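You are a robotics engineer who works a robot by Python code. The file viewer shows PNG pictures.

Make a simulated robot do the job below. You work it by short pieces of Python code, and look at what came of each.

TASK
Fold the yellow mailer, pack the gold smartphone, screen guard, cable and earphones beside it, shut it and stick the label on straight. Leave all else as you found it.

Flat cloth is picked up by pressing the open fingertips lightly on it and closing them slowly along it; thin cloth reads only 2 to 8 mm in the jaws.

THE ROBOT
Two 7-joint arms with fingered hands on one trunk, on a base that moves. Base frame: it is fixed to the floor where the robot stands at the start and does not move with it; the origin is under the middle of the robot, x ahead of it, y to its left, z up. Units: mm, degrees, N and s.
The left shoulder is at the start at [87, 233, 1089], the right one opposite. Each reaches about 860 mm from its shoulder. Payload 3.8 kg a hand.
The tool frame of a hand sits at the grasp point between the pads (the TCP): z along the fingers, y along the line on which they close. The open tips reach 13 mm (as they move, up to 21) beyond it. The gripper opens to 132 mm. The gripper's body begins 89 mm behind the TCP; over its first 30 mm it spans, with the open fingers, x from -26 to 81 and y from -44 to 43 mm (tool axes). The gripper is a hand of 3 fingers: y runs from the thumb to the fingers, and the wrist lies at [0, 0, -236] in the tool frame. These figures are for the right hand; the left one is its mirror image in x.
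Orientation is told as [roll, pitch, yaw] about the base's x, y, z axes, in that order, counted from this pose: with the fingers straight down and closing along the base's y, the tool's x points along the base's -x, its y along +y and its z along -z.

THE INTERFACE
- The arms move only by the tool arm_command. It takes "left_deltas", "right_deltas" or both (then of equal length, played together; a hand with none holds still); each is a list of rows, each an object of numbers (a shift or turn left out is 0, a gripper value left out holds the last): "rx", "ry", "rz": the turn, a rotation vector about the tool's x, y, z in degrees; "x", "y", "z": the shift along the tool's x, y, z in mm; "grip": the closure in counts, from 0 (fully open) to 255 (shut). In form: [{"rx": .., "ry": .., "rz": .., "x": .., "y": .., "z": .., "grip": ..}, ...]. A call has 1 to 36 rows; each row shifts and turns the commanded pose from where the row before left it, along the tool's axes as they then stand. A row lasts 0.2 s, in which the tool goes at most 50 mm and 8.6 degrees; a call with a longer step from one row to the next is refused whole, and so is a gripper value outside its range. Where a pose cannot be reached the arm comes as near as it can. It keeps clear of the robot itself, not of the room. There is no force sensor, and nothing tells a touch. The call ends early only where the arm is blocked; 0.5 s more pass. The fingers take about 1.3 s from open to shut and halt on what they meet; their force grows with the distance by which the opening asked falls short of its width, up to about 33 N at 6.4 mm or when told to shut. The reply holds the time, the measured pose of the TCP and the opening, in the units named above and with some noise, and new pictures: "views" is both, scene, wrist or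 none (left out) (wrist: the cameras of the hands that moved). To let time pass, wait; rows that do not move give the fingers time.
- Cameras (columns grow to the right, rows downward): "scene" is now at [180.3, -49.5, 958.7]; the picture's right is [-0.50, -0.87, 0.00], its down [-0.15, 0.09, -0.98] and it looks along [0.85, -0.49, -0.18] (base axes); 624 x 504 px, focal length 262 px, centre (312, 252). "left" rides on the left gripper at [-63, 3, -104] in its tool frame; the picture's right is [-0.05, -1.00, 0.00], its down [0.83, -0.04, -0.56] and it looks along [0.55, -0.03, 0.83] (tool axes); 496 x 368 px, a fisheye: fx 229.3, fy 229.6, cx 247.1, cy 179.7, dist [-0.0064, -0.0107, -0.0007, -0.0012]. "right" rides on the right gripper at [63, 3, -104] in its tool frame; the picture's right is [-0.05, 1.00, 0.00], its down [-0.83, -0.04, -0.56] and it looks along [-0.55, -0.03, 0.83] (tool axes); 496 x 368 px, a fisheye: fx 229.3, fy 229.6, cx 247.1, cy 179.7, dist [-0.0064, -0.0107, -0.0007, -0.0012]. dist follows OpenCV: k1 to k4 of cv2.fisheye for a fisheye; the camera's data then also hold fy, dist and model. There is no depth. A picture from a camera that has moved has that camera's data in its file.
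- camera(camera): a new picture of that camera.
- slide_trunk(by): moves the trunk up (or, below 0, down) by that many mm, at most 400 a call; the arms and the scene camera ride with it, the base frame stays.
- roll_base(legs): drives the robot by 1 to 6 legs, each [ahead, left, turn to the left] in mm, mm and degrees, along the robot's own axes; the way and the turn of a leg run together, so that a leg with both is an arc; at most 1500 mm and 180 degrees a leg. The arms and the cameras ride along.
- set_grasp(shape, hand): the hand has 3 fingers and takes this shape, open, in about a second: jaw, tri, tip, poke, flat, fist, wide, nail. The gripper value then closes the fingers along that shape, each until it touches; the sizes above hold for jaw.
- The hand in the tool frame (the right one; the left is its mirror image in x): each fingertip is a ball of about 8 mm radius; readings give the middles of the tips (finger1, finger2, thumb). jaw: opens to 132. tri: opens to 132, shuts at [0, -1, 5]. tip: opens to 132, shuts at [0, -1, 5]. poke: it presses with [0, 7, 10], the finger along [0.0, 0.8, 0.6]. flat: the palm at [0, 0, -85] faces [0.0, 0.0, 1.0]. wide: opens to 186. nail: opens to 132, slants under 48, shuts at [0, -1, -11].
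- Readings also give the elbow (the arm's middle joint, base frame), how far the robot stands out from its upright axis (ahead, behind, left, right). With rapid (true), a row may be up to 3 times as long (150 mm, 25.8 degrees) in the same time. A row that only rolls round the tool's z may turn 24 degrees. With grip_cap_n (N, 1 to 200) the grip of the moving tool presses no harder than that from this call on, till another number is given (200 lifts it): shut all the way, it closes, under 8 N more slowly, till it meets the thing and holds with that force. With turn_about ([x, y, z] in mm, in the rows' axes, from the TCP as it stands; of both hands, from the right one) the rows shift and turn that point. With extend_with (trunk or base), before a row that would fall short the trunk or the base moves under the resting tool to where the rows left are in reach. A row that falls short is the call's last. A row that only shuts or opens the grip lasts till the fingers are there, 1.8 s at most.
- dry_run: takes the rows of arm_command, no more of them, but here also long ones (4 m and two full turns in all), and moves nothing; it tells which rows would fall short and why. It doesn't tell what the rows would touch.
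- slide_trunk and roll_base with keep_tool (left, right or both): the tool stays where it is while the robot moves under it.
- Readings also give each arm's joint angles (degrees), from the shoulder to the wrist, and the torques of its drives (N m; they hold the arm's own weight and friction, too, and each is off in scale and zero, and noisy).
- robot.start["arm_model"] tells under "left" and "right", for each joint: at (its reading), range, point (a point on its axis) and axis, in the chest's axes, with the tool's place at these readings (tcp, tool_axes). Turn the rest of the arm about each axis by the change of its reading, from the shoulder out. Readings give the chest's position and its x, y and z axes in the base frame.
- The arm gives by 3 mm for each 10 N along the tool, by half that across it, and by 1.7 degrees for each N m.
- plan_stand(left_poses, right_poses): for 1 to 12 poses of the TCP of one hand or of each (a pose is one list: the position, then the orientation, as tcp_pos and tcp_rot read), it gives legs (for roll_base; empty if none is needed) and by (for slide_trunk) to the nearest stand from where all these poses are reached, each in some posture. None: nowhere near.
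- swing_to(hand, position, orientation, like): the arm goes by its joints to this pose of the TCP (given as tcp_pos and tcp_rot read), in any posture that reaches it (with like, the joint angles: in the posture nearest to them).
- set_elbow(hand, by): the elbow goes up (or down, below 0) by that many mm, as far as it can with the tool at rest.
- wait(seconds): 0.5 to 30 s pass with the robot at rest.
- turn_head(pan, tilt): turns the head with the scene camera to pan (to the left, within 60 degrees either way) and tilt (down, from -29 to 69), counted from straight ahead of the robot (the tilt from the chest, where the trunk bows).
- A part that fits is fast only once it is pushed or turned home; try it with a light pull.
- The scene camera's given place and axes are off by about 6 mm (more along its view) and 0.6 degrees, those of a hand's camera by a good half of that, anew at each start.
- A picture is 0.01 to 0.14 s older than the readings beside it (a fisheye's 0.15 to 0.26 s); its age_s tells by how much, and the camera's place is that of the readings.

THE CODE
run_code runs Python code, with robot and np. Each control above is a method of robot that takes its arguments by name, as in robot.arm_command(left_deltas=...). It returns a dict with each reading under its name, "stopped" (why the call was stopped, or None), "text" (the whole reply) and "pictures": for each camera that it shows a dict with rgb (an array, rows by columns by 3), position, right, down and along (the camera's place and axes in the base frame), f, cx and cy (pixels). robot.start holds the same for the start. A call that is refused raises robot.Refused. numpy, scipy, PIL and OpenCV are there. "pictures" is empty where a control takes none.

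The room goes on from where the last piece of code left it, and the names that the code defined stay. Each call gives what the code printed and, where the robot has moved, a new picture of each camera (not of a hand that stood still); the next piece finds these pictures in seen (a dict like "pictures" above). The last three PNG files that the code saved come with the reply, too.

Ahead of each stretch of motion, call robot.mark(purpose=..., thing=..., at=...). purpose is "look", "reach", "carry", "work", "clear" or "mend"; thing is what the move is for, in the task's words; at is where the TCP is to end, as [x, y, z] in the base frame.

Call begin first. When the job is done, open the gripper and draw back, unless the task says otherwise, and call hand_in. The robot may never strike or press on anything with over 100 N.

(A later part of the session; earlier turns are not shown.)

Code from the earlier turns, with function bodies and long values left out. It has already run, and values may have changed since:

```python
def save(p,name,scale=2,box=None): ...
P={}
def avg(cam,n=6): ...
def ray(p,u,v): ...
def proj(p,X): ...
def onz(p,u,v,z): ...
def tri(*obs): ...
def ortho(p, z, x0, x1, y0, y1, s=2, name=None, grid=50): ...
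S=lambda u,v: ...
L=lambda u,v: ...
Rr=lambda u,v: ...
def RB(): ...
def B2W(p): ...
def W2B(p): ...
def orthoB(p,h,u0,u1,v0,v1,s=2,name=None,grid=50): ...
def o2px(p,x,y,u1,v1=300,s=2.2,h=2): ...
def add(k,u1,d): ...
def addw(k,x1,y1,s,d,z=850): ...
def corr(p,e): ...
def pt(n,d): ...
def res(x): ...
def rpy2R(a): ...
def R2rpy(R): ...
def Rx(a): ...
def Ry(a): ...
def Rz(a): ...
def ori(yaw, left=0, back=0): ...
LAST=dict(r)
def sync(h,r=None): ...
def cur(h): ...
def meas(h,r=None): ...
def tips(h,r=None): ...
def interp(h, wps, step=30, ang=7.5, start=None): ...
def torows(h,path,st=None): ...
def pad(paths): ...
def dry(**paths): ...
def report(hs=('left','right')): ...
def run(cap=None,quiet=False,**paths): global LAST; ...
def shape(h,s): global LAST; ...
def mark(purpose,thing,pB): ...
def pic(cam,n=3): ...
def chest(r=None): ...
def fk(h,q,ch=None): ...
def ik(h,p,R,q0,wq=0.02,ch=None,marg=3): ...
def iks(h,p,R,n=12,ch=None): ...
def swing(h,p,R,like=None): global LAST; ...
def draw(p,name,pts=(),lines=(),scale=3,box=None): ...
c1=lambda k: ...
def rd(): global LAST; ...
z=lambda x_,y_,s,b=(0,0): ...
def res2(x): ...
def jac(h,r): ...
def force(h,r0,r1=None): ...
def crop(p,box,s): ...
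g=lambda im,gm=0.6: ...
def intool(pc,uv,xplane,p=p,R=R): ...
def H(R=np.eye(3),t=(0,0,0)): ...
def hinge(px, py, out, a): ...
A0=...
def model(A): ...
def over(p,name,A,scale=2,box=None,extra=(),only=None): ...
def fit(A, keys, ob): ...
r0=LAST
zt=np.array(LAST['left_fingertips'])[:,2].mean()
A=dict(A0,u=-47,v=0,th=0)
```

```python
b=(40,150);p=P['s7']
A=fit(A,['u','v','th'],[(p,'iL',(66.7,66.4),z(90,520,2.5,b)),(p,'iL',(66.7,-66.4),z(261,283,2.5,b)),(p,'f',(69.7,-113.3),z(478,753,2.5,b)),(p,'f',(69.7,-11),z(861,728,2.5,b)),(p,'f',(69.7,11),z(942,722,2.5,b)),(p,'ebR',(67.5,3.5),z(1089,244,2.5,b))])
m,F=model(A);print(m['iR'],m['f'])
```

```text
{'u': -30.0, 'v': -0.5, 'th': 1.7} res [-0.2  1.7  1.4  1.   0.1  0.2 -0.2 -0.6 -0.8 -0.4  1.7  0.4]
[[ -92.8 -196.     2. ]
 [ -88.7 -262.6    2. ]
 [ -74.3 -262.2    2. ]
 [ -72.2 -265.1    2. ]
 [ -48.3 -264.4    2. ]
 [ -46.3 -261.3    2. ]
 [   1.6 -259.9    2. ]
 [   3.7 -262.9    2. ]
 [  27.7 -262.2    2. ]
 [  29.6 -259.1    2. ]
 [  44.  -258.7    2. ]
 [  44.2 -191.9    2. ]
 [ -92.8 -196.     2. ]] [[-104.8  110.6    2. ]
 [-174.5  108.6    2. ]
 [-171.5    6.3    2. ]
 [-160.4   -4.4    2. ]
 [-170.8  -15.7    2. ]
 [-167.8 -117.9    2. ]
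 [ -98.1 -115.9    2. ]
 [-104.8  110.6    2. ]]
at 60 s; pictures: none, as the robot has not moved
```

```python
mark('mend','slide the yellow mailer by its edge',[27,-226,-4])
pr=interp('right',[([-125,-80,42],ori(90,0,9),150,2),([10,-215,34],ori(90,0,-3),176,7),([27,-226,14],ori(90,0,-4),176,2),([27,-226,-4.5],None,176,4)])
pl=interp('left',[([22,40,-9],None,0,len(pr))])
d=dry(right=pr,left=pl)
if not any('short' in k for k in d):
    run(right=pr,left=pl)
    P['r8']=pic('right');over(P['r8'],'a.png',A,3)
```

```text
every row is in reach
left fingertips at the last pose, as now bent (base frame): [[570.0, -308.0, 854.0], [574.0, -332.0, 854.0], [776.0, -294.0, 857.0]]
right fingertips at the last pose, as now bent (base frame): [[680.0, -588.0, 846.0], [675.0, -564.0, 845.0], [765.0, -562.0, 841.0]]
right at [  28.2 -227.3   -0.3] err [ 1.2 -1.3  4.2] rot [-0.1 -0.6 -0.1] w 40.0 q [ 67  60 -66  90 -97  84  41] 
   tips [[-0.1, -239.2, 12.3], [0.6, -215.2, 12.5], [59.1, -227.0, 10.3]]
left at [22.4 40.2 -3.8] err [0.4 0.2 5.2] rot [ 0.1  0.5 -0. ] w 185.1 q [ 89  25 -87  78 -92  75  72] 
   tips [[-79.1, 54.8, 9.9], [-79.3, 30.6, 9.6], [124.3, 36.6, 10.9]]
at 64 s; pictures: scene, right, a.png
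```

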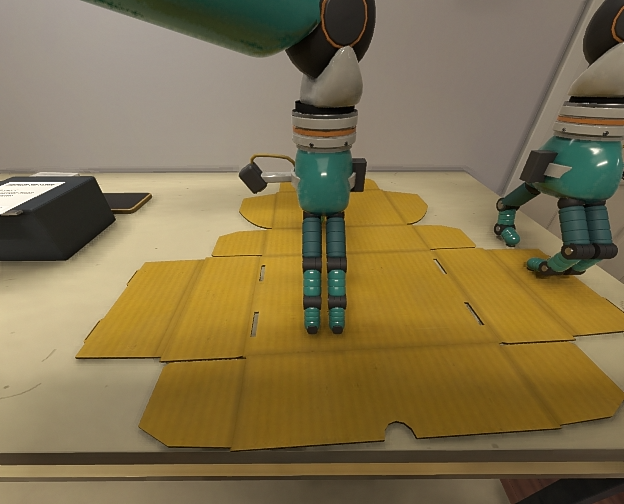

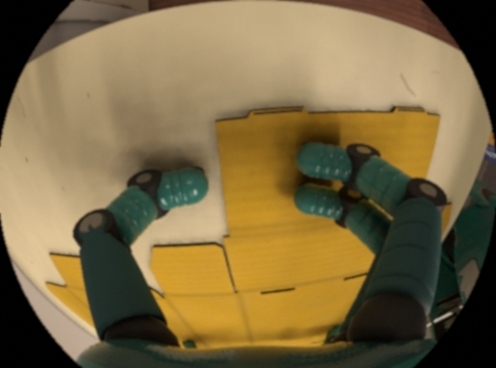

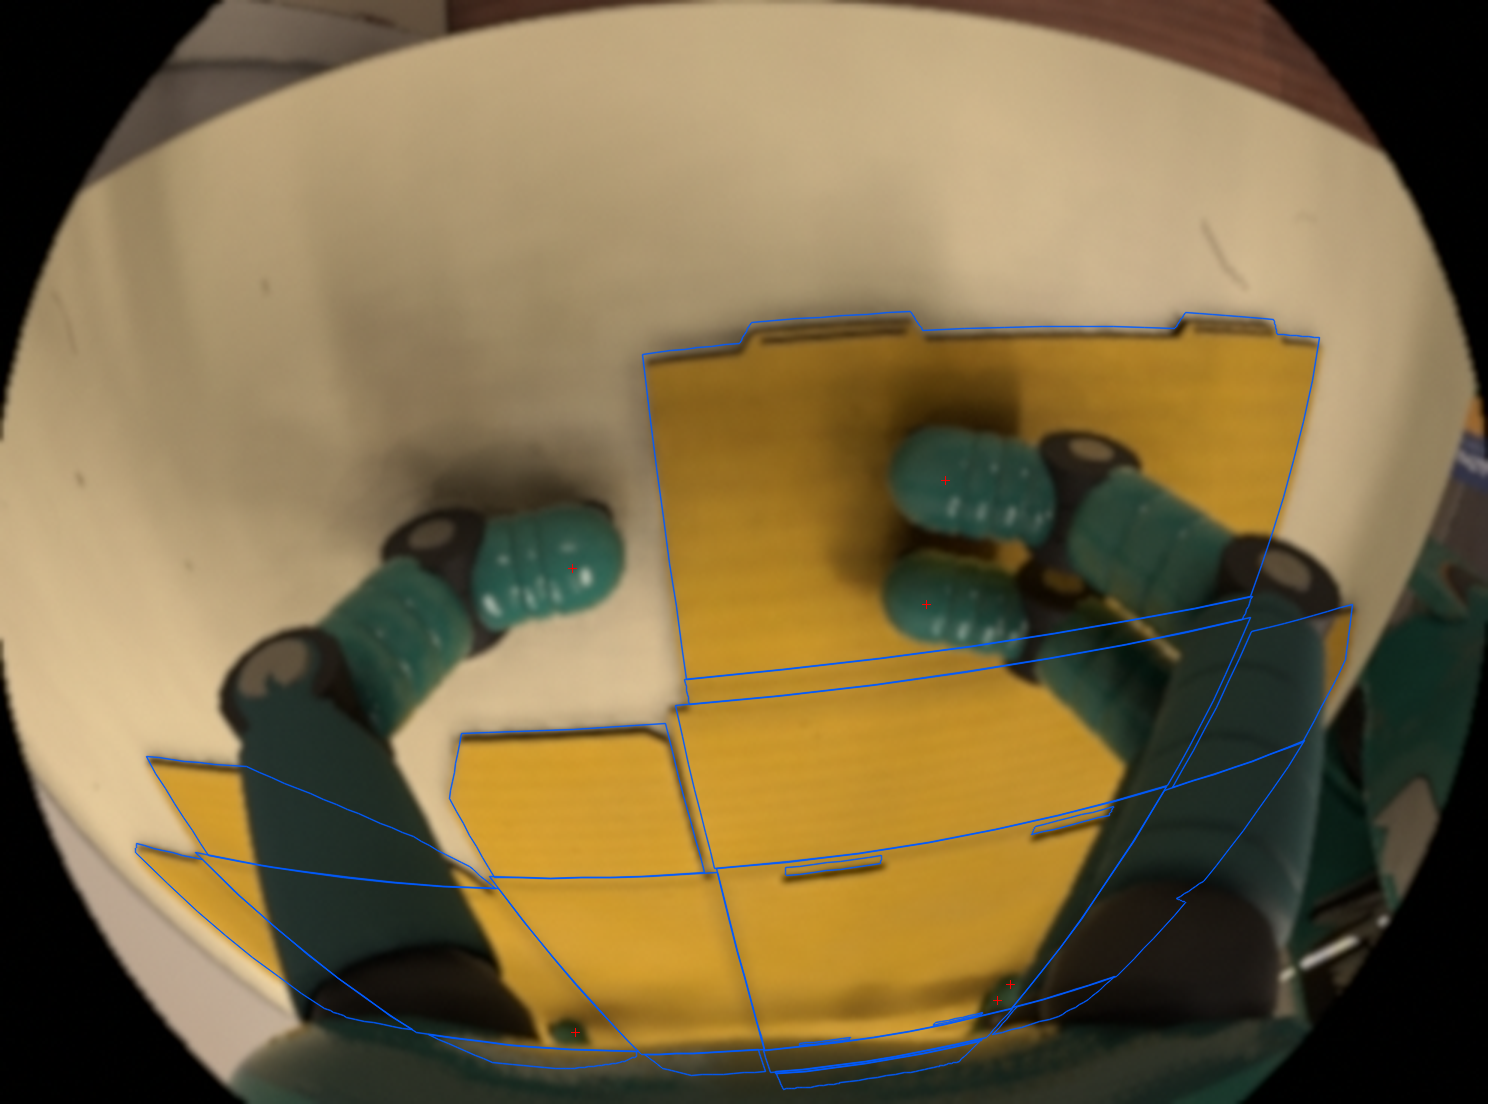

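```python
mark('work','slide the yellow mailer to overhang the table edge',[-9,-226,-4])
pr=interp('right',[([17,-226,-4.5],None,176,2),([-9,-226,-4.5],None,176,6)])
pl=interp('left',[([22,40,-9],None,0,2),([2,40,-9],ori(87),0,6)])
run(right=pr,left=pl)
P['s7']=pic('scene');A=dict(A0,u=-48,v=0,th=0);over(P['s7'],'a.png',A,2.5,(40,150,624,504))
```

```text
right at [  -5.  -225.2   -0.5] err [4.  0.8 4. ] rot [-0.  -0.8 -0.2] w 41.2 q [ 64  64 -65  99 -97  83  46] 
   tips [[-32.8, -237.4, 12.6], [-33.7, -212.9, 12.0], [25.9, -224.9, 10.2]]
left at [ 4.2 39.1 -4.4] err [ 2.2 -0.9  4.6] rot [-0.1  0.4 -0.1] w 185.2 q [ 89  26 -87  83 -93  74  74] 
   tips [[-99.5, 56.6, 9.6], [-97.1, 32.7, 7.0], [105.9, 32.7, 10.5]]
at 66 s; pictures: scene, right, left, a.png
```

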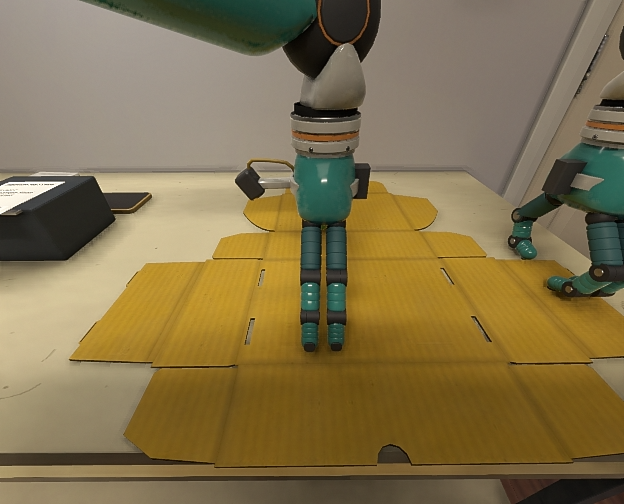

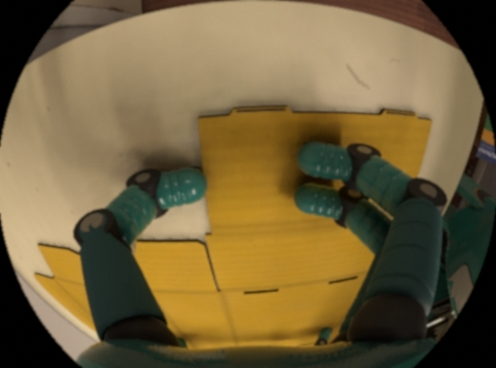

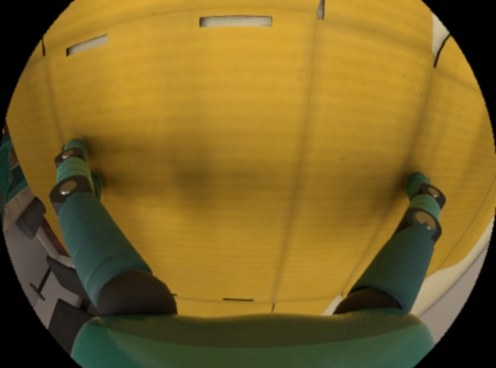

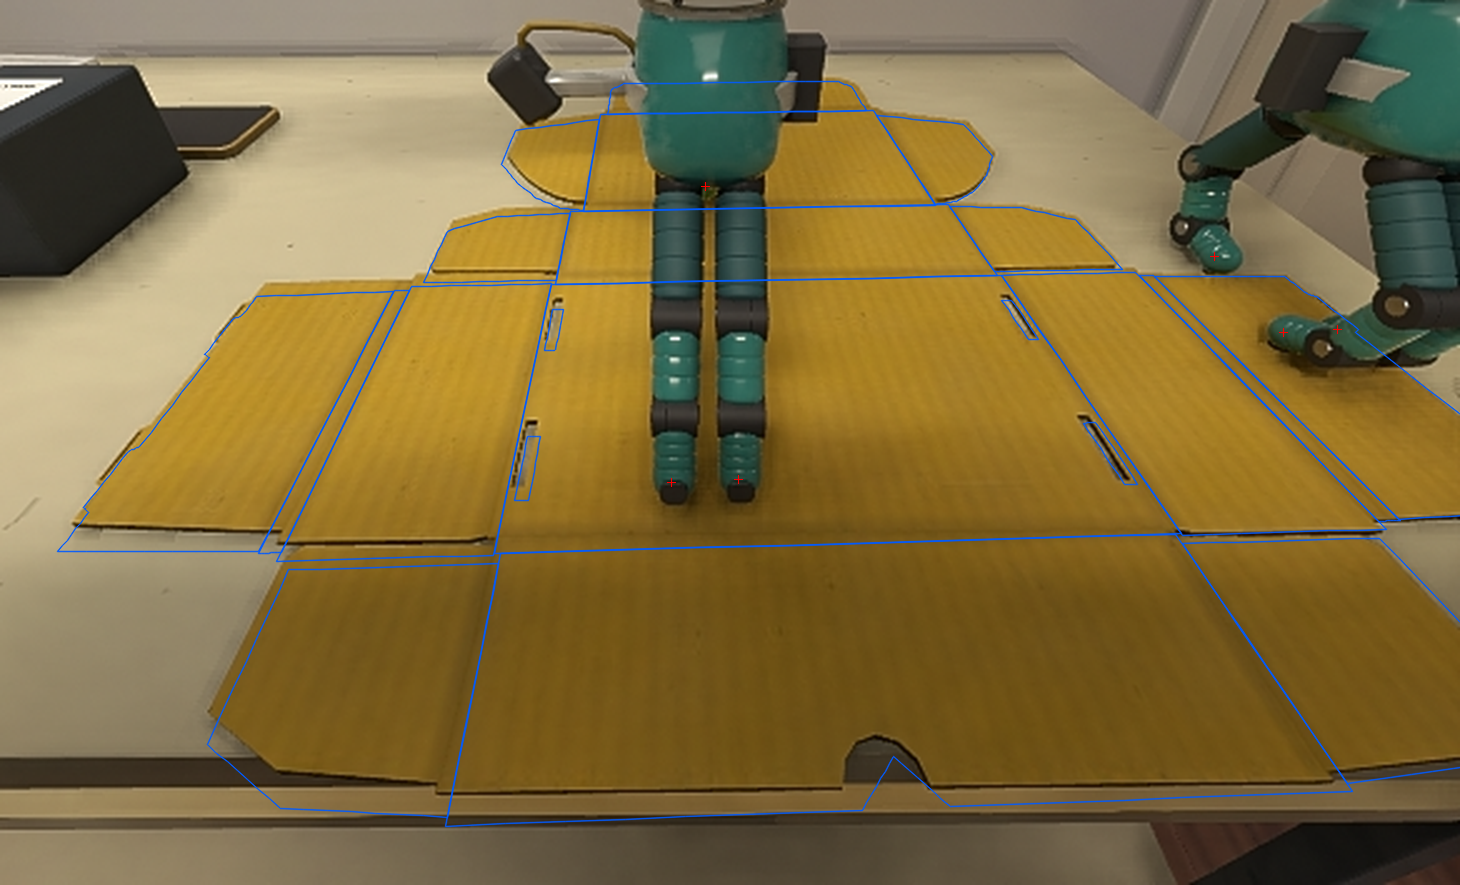

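```python
b=(40,150);p=P['s7']
A=fit(A,['u','v','th','f'],[(p,'iL',(66.7,66.4),z(74,523,2.5,b)),(p,'iL',(66.7,-66.4),z(263,284,2.5,b)),(p,'f',(69.7,-113.3),z(437,791,2.5,b)),(p,'f',(69.7,113.3),z(1332,779,2.5,b)),(p,'f',(69.7,-11),z(842,787,2.5,b)),(p,'f',(69.7,11),z(929,785,2.5,b)),(p,'ebR',(67.5,3.5),z(1115,265,2.5,b)),(p,'oR',(70.5,-72),z(1382,530,2.5,b)),(p,'oL',(70.5,72),z(279,541,2.5,b))])
print(model(A)[0]['f'])
mark('reach','front wall of the yellow mailer',[-148,-45,7])
pr=interp('right',[([-5,-226,22],None,176,2),([-110,-100,40],ori(90,0,8),118,5),([-158,-45,26],ori(90,0,12),118,3),([-157,-45,7],None,118,3)])
pl=interp('left',[([6,40,6],None,0,2),([32,42,6],ori(88.5),0,2),([32,42,-11],None,0,3)])
d=dry(right=pr,left=pl)
if not any('short' in k for k in d):
    run(right=pr,left=pl)
    P['l8']=pic('left');P['r8']=pic('right');over(P['r8'],'a.png',A,3)
```

```text
{'u': -43.7, 'v': 1.0, 'th': -1.1, 'f': 0.6} res [-1.1  0.8  1.3  0.1 -0.4  0.1 -0.   0.5  0.2 -0.3  0.2  0.1  2.9  1.1 -1.9 -1.1  0.6 -1.2]
[[-112.9  115.7    2. ]
 [-182.6  117.1    2.7]
 [-184.6   14.8    2.7]
 [-174.1    3.6    2.6]
 [-185.1   -7.2    2.7]
 [-187.1 -109.4    2.7]
 [-117.4 -110.8    2. ]
 [-112.9  115.7    2. ]]
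every row is in reach
left fingertips at the last pose, as now bent (base frame): [[579.0, -305.0, 853.0], [585.0, -328.0, 851.0], [785.0, -290.0, 855.0]]
right fingertips at the last pose, as now bent (base frame): [[483.0, -436.0, 862.0], [479.0, -412.0, 862.0], [538.0, -415.0, 876.0]]
right at [-156.   -46.2    7.5] err [ 1.  -1.2  0.5] rot [-0.2 -0.4 -0.2] w 71.3 q [  65   46  -74  139 -126   96  101] 
   tips [[-197.6, -58.0, -6.7], [-197.1, -33.9, -6.4], [-111.2, -46.5, 13.9]]
left at [32.4 42.4 -3.8] err [0.4 0.4 7.2] rot [-0.1  0.6 -0.3] w 185.9 q [ 89  24 -86  75 -91  75  69] 
   tips [[-71.0, 56.9, 10.1], [-70.3, 34.7, 10.1], [134.2, 38.3, 10.7]]
at 70 s; pictures: scene, right, left, a.png
```

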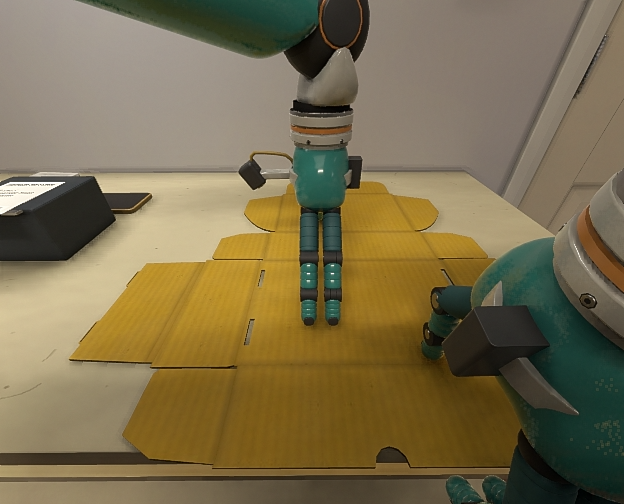

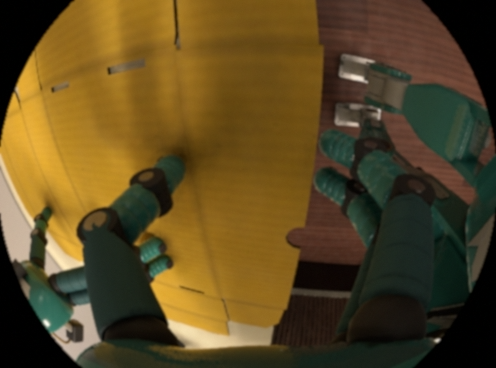

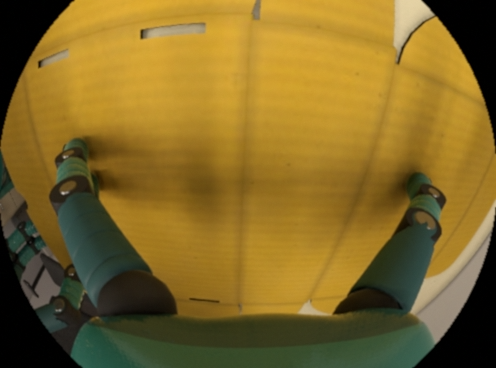

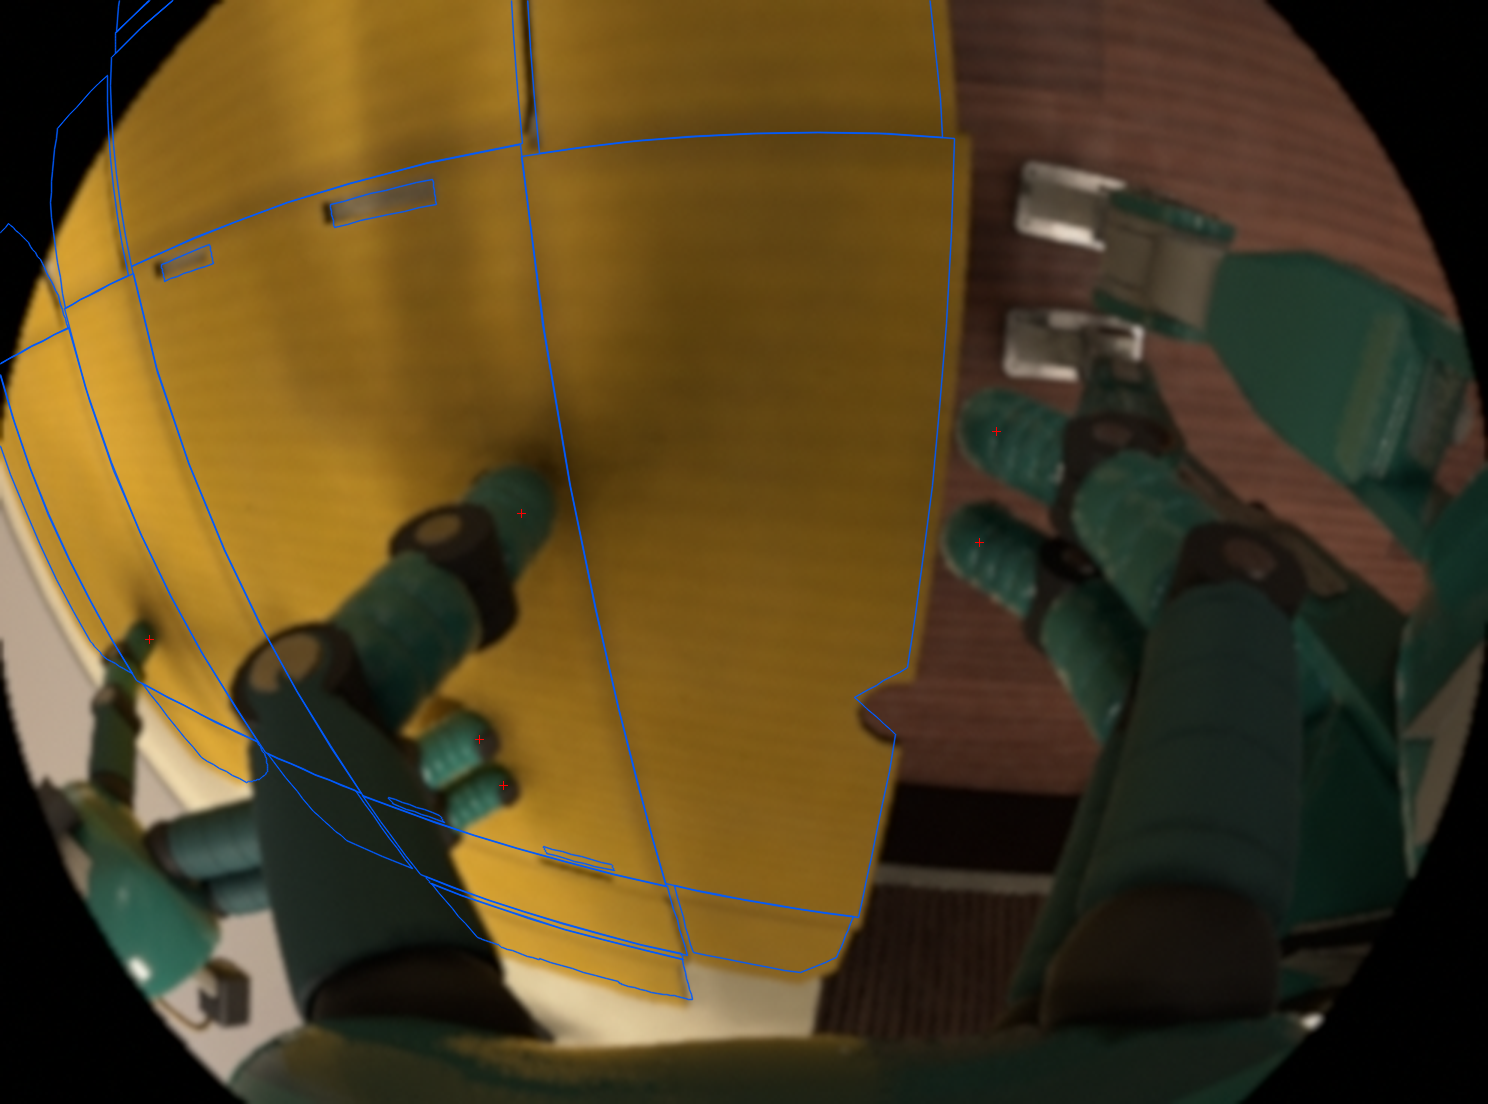

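```python
hg=np.array([-116.5,-45,1.]);off=np.array([-41.0,0,-14])
def arcF(ps,r): return hg+r*np.array([-np.cos(np.radians(ps)),0,np.sin(np.radians(ps))])-off
mark('work','fold up the front wall of the yellow mailer',arcF(106,60))
r1=LAST
run(right=interp('right',[(arcF(-5.5,72),None,None,2),(arcF(5,71),None,None,2),(arcF(15,68),None,None,2),(arcF(28,64.5),None,None,2)]));print(force('right',r1))
```

```text
right at [-134.1  -46.7   46.7] err [-1.6 -1.7  1.4] rot [-0.1 -0.1  0.2] w 71.1 q [  70   48  -70  138 -118   96   99] 
   tips [[-177.2, -58.4, 33.2], [-176.8, -35.1, 33.2], [-89.2, -46.7, 52.9]]
[-5.5 -1.1 -4.3]
at 72 s; pictures: scene, right
```

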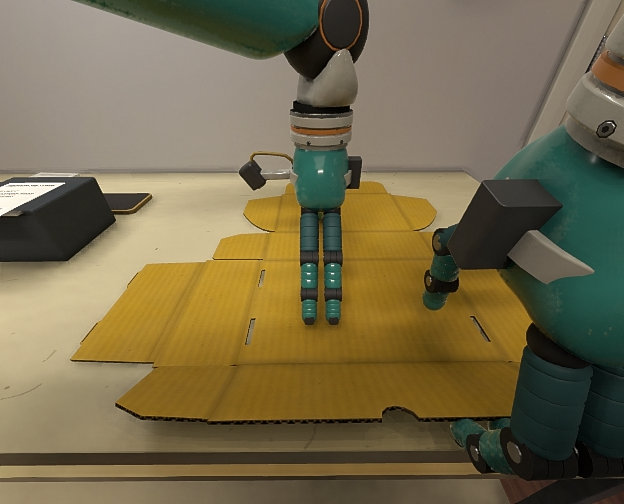

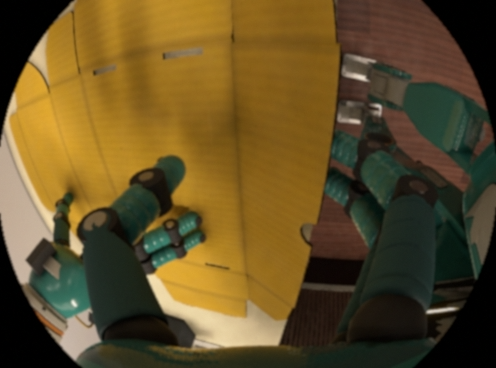

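```python
run(right=interp('right',[(arcF(ps,r_),None,None,2) for ps,r_ in[(42,63),(56,62),(70,61),(84,60),(95,60),(104,60)]]));print(force('right',r1))
P['s9']=pic('scene');P['l9']=pic('left');A['f']=112
over(P['s9'],'a.png',A,2.5,(40,150,624,504));over(P['l9'],'b.png',A,3)
```

```text
right at [-62.9 -46.   76.1] err [-1.9 -1.   2.9] rot [ 0.1 -0.2  0.1] w 71.2 q [  74   49  -65  125 -111   93   87] 
   tips [[-105.0, -58.4, 63.1], [-105.4, -34.5, 62.9], [-18.0, -46.2, 82.3]]
[-5.3 -0.5 -3.8]
at 75 s; pictures: scene, right, a.png, b.png
```

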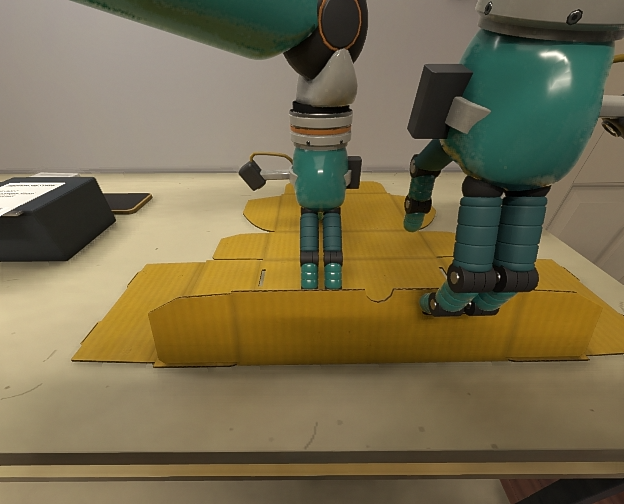

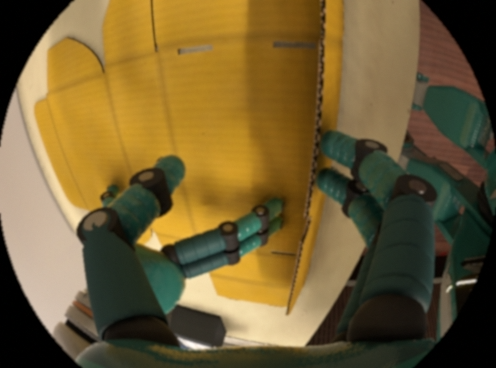

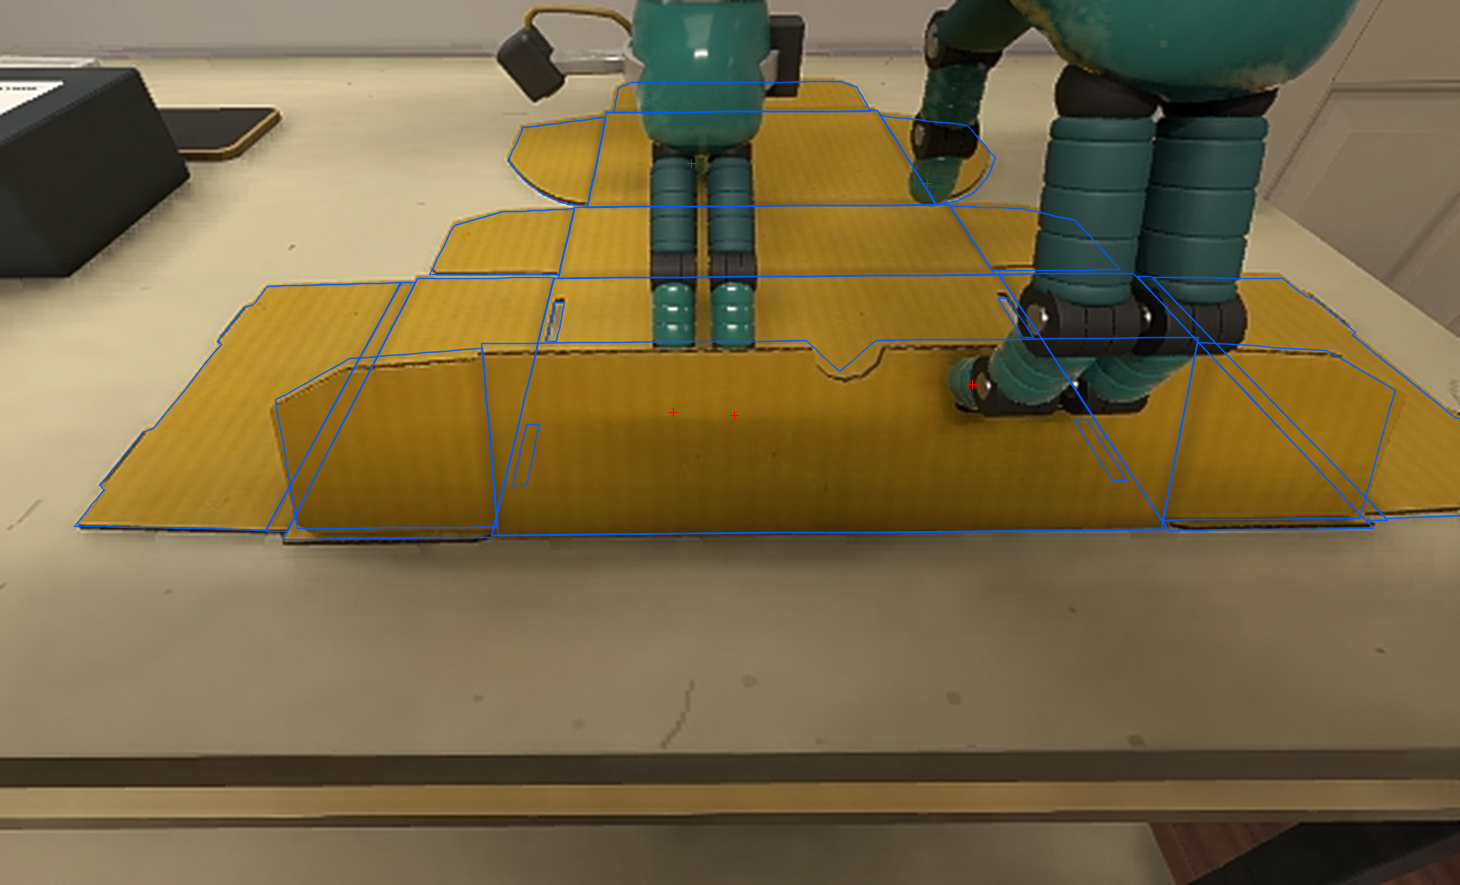

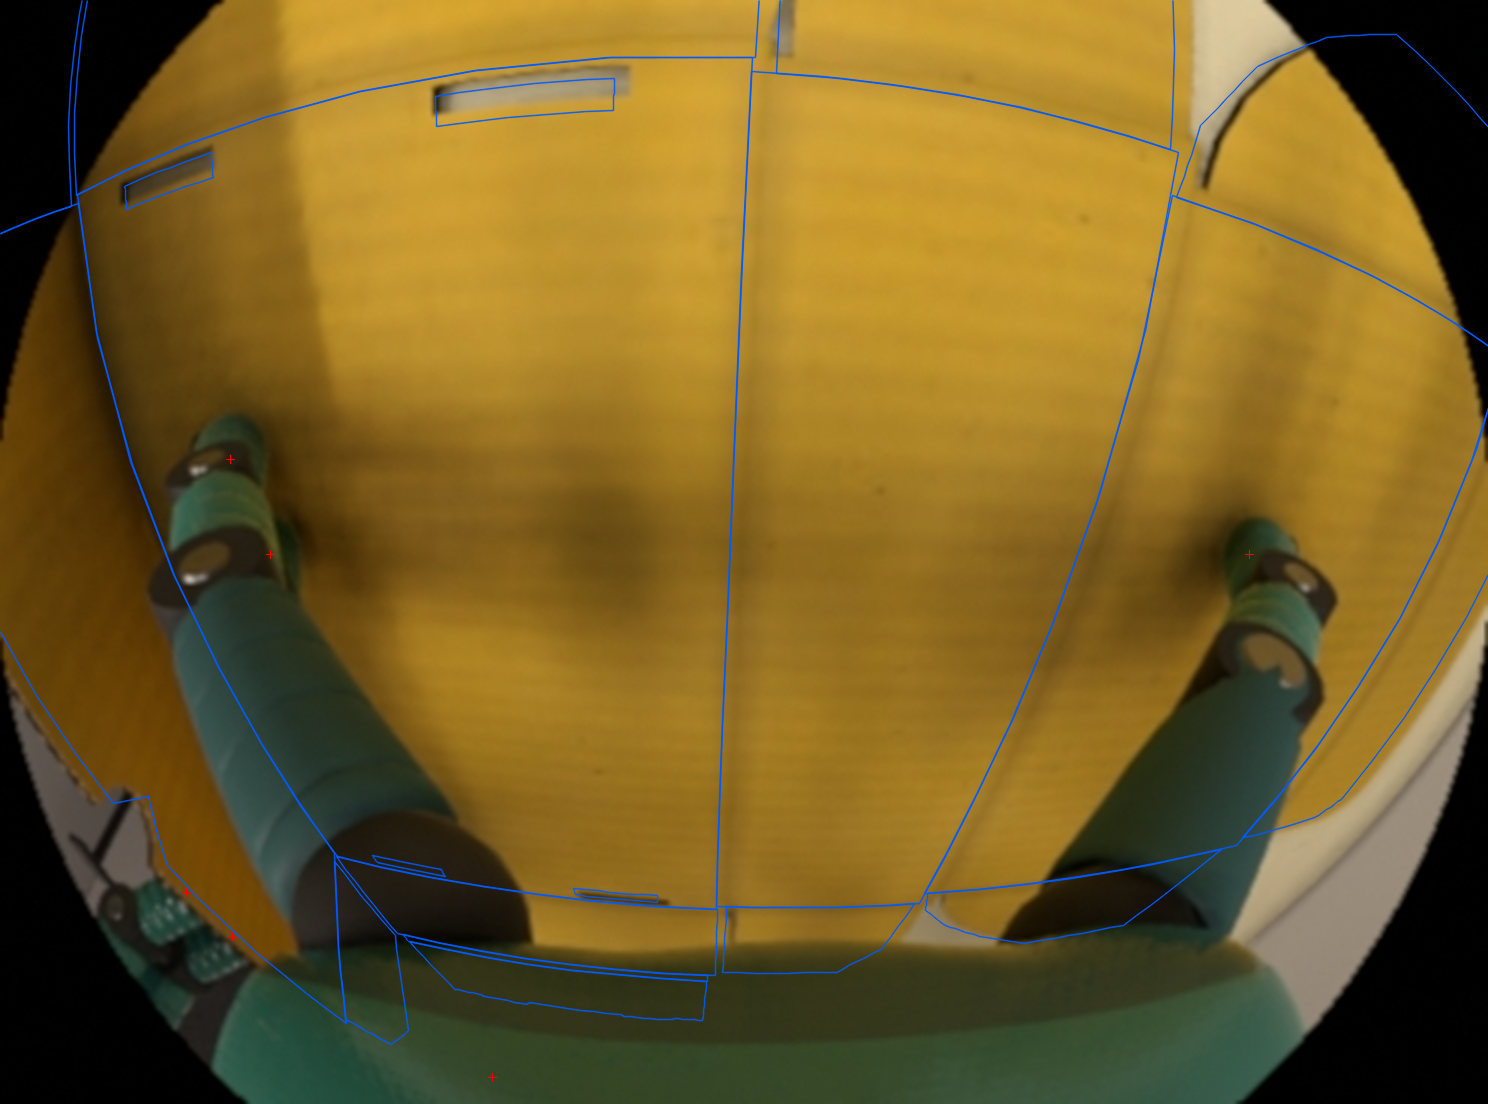

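```python
run(right=interp('right',[([-112,-45,66],None,None,5)]));print(force('right',r1))
P['s9']=pic('scene');P['r9']=pic('right');A['f']=90
over(P['s9'],'a.png',A,2.5,(40,150,624,504));over(P['r9'],'b.png',A,3)
```

```text
right at [-109.3  -45.9   67.3] err [ 2.7 -0.9  1.3] rot [ 0.  -0.4  0.1] w 71.2 q [  72   49  -66  134 -113   96   95] 
   tips [[-150.8, -58.4, 53.9], [-150.8, -33.9, 53.8], [-64.5, -46.0, 73.7]]
[-0.5 -0.6 -2.3]
at 76 s; pictures: scene, right, a.png, b.png
```

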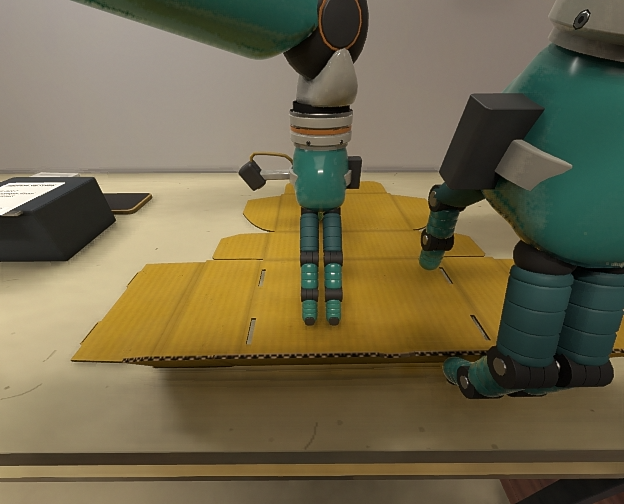

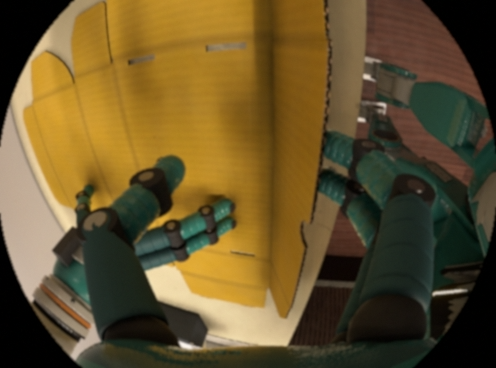

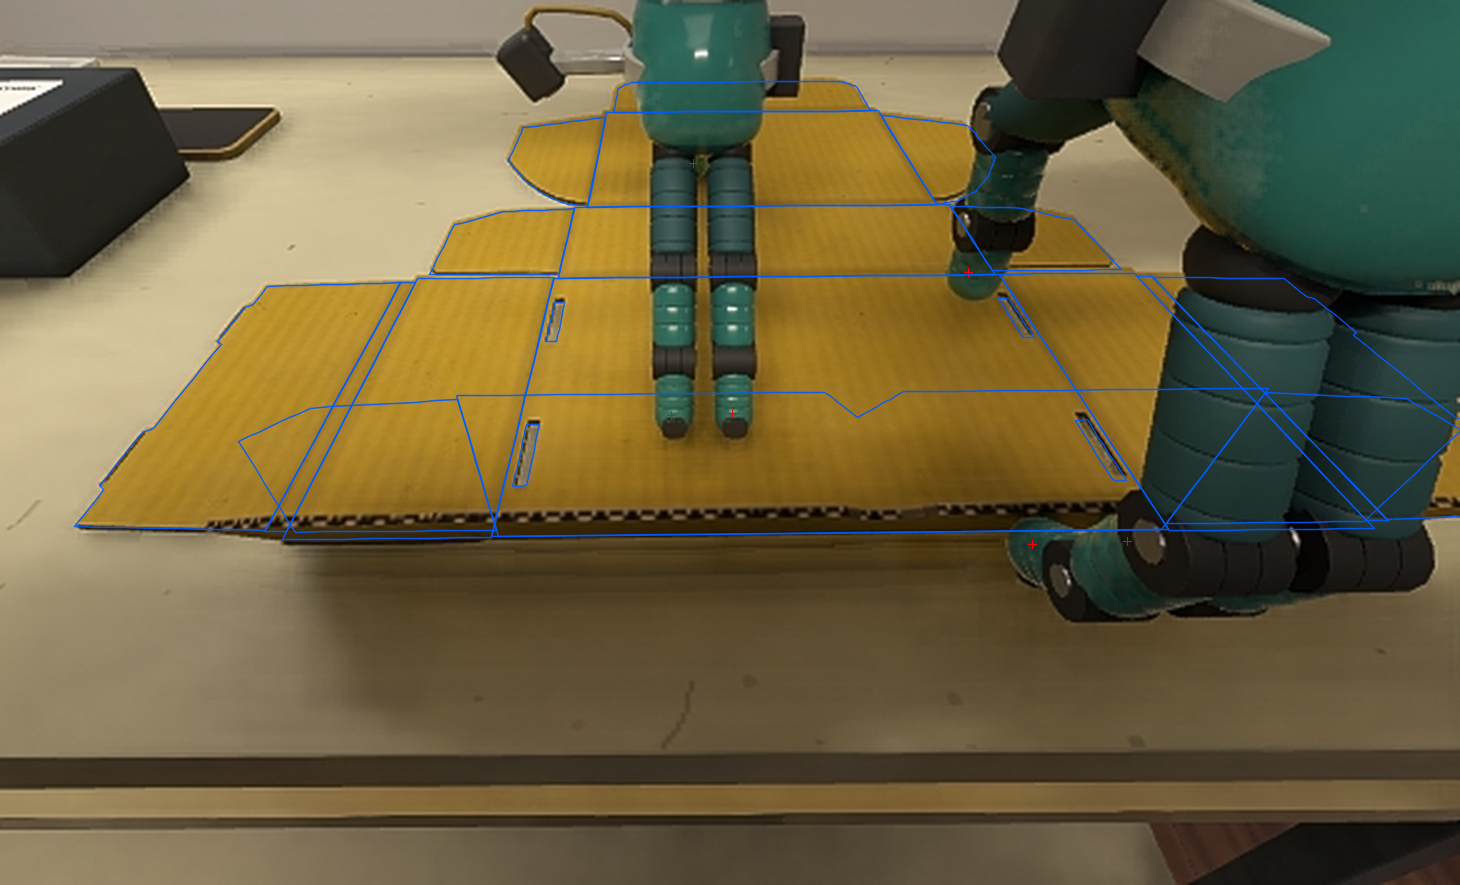

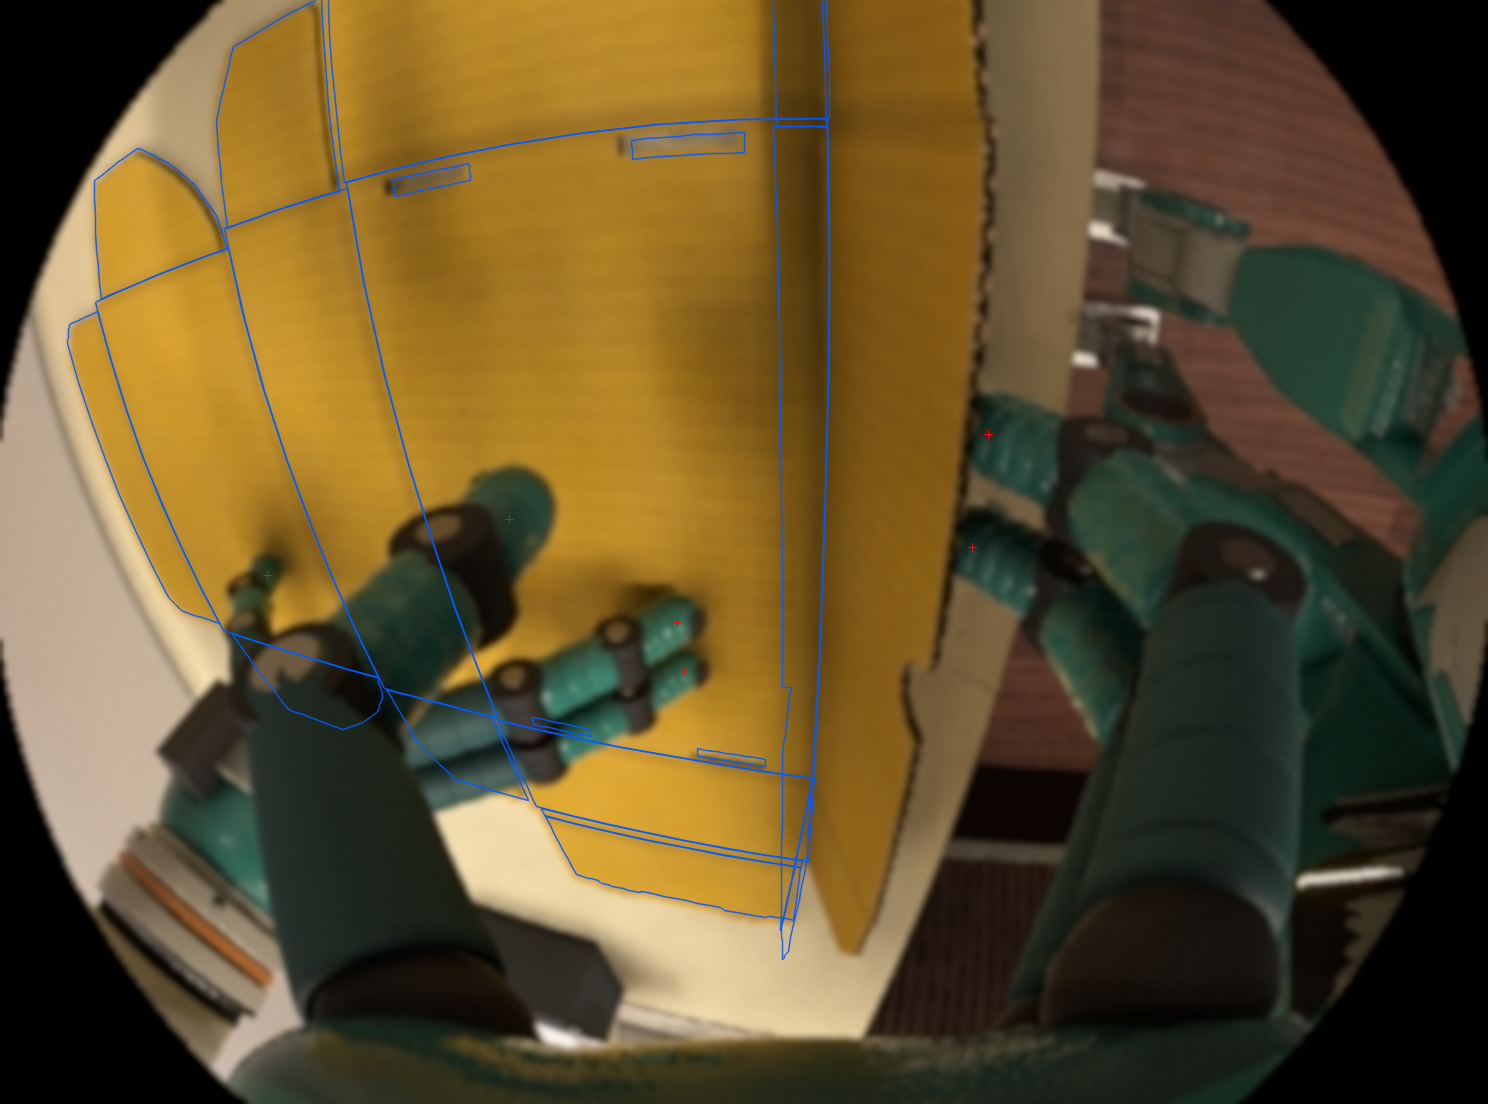

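```python
def fitr(A,keys,ob): return fit(A,keys,ob)
A=fit(A,['f'],[(P['r9'],'f',(69.7,11),z(935,668,3)),(P['r9'],'f',(69.7,-11),z(920,742,3))])
run(right=interp('right',[(arcF(40,64),None,None,2),(arcF(26,66),None,None,2)]));print(force('right',r1))
P['r9']=pic('right');A['f']=50
over(P['r9'],'b.png',A,3)
```

```text
{'f': 63.5} res [0.2 3.3 0.3 0.7]
right at [-134.4  -45.7   45.7] err [ 0.4 -0.7  1.8] rot [ 0.  -0.4  0.1] w 71.2 q [  70   48  -70  138 -118   96   99] 
   tips [[-176.4, -57.2, 31.4], [-175.0, -33.9, 32.1], [-89.5, -45.8, 52.1]]
[-0.7  0.1 -0.9]
at 78 s; pictures: scene, right, b.png
```

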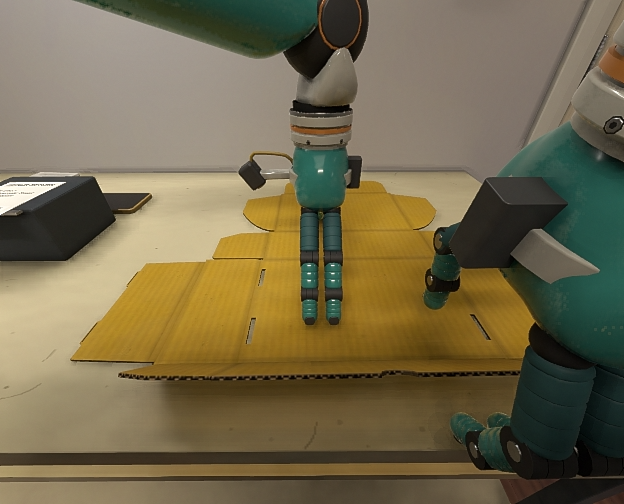

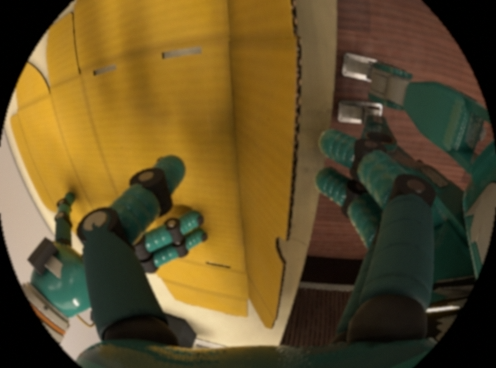

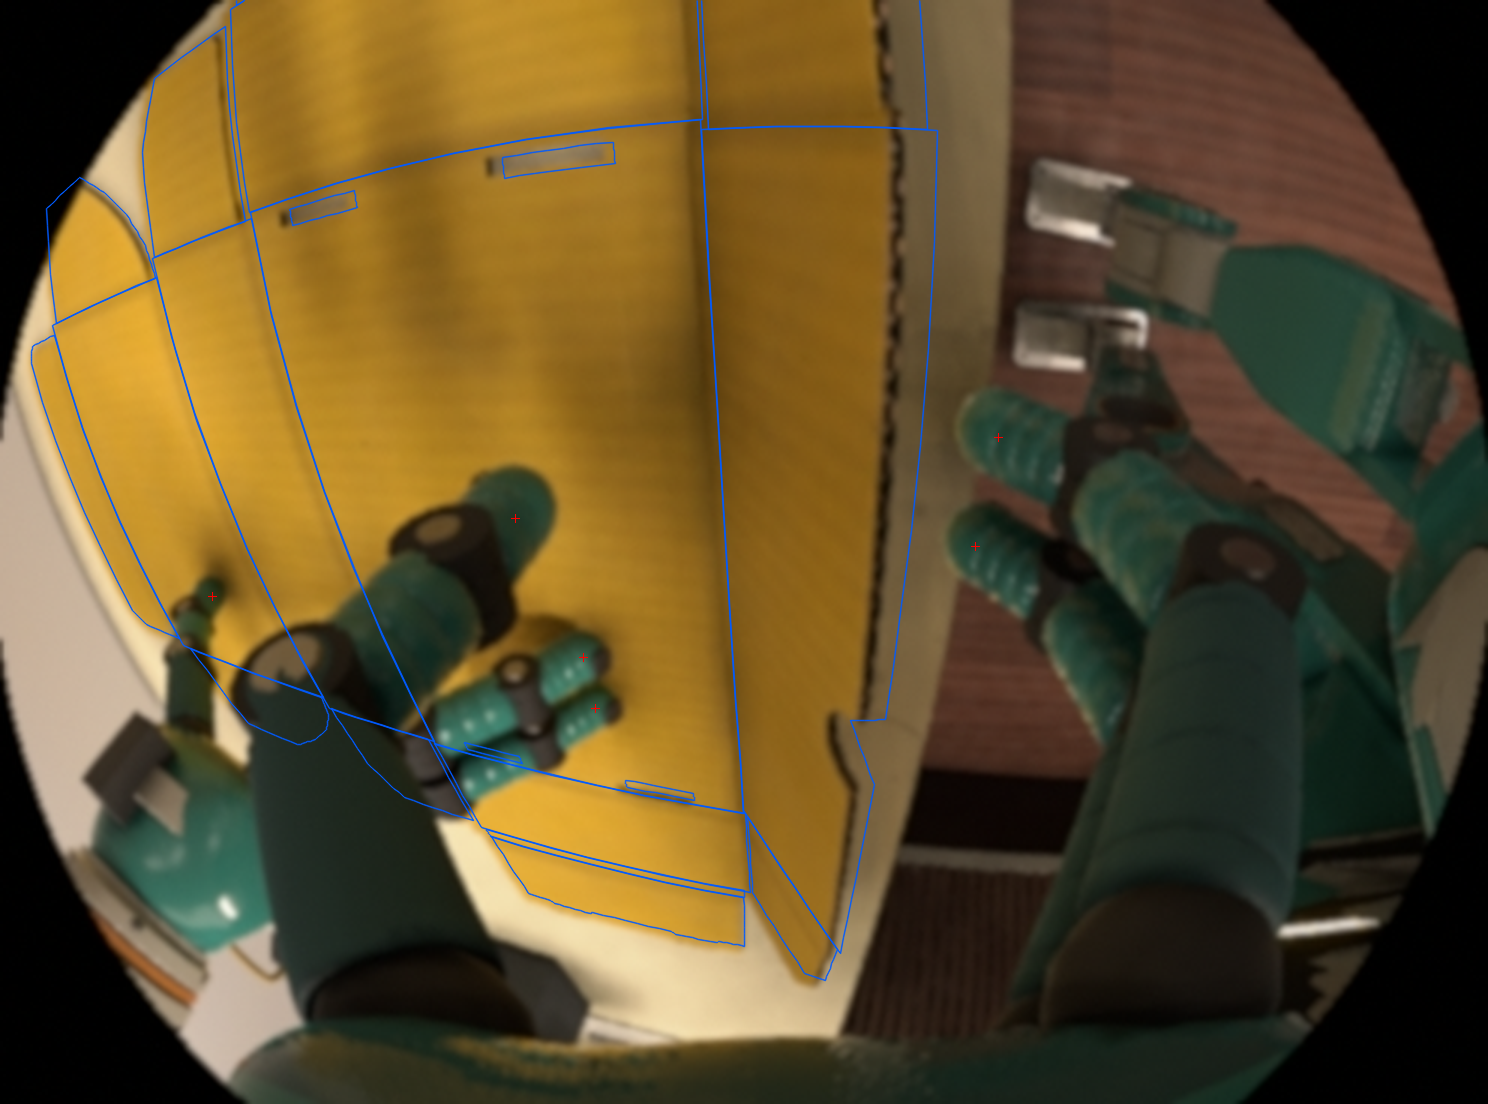

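```python
mark('work','crease the front wall of the yellow mailer',arcF(136,59))
pl=interp('left',[([36,42,5],None,0,1),([76,42,5],None,0,2),([76,42,-11],None,0,2)])
pr=interp('right',[(arcF(30,65),None,None,2),(arcF(45,63),None,None,3)]+[(arcF(ps,r_),None,None,n) for ps,r_,n in[(60,61,1),(75,60,1),(90,60,1),(105,59,1),(120,59,2),(130,59,2),(136,59,2)]])
d=dry(right=pr,left=pl)
if not any('short' in k for k in d):
    run(right=pr,left=pl)
    P['s9']=pic('scene');P['l9']=pic('left');A['f']=143
    over(P['s9'],'a.png',A,2.5,(40,150,624,504));over(P['l9'],'b.png',A,3)
```

```text
every row is in reach
left fingertips at the last pose, as now bent (base frame): [[624.0, -298.0, 852.0], [627.0, -321.0, 852.0], [828.0, -283.0, 855.0]]
right fingertips at the last pose, as now bent (base frame): [[594.0, -418.0, 893.0], [591.0, -394.0, 894.0], [678.0, -393.0, 913.0]]
right at [-34.  -45.4  60.5] err [-1.  -0.4  4.5] rot [0.1 0.3 0.1] w 70.6 q [  74   48  -66  118 -112   91   82] 
   tips [[-76.3, -57.3, 48.0], [-76.2, -33.3, 47.4], [10.9, -45.5, 66.3]]
left at [78.  42.3 -4.8] err [2.  0.3 6.2] rot [-0.2  0.5 -0.1] w 186.0 q [ 89  20 -85  60 -89  76  58] 
   tips [[-23.4, 57.5, 9.5], [-24.3, 33.0, 9.6], [180.5, 39.2, 10.8]]
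at 81 s; pictures: scene, right, left, a.png, b.png
```

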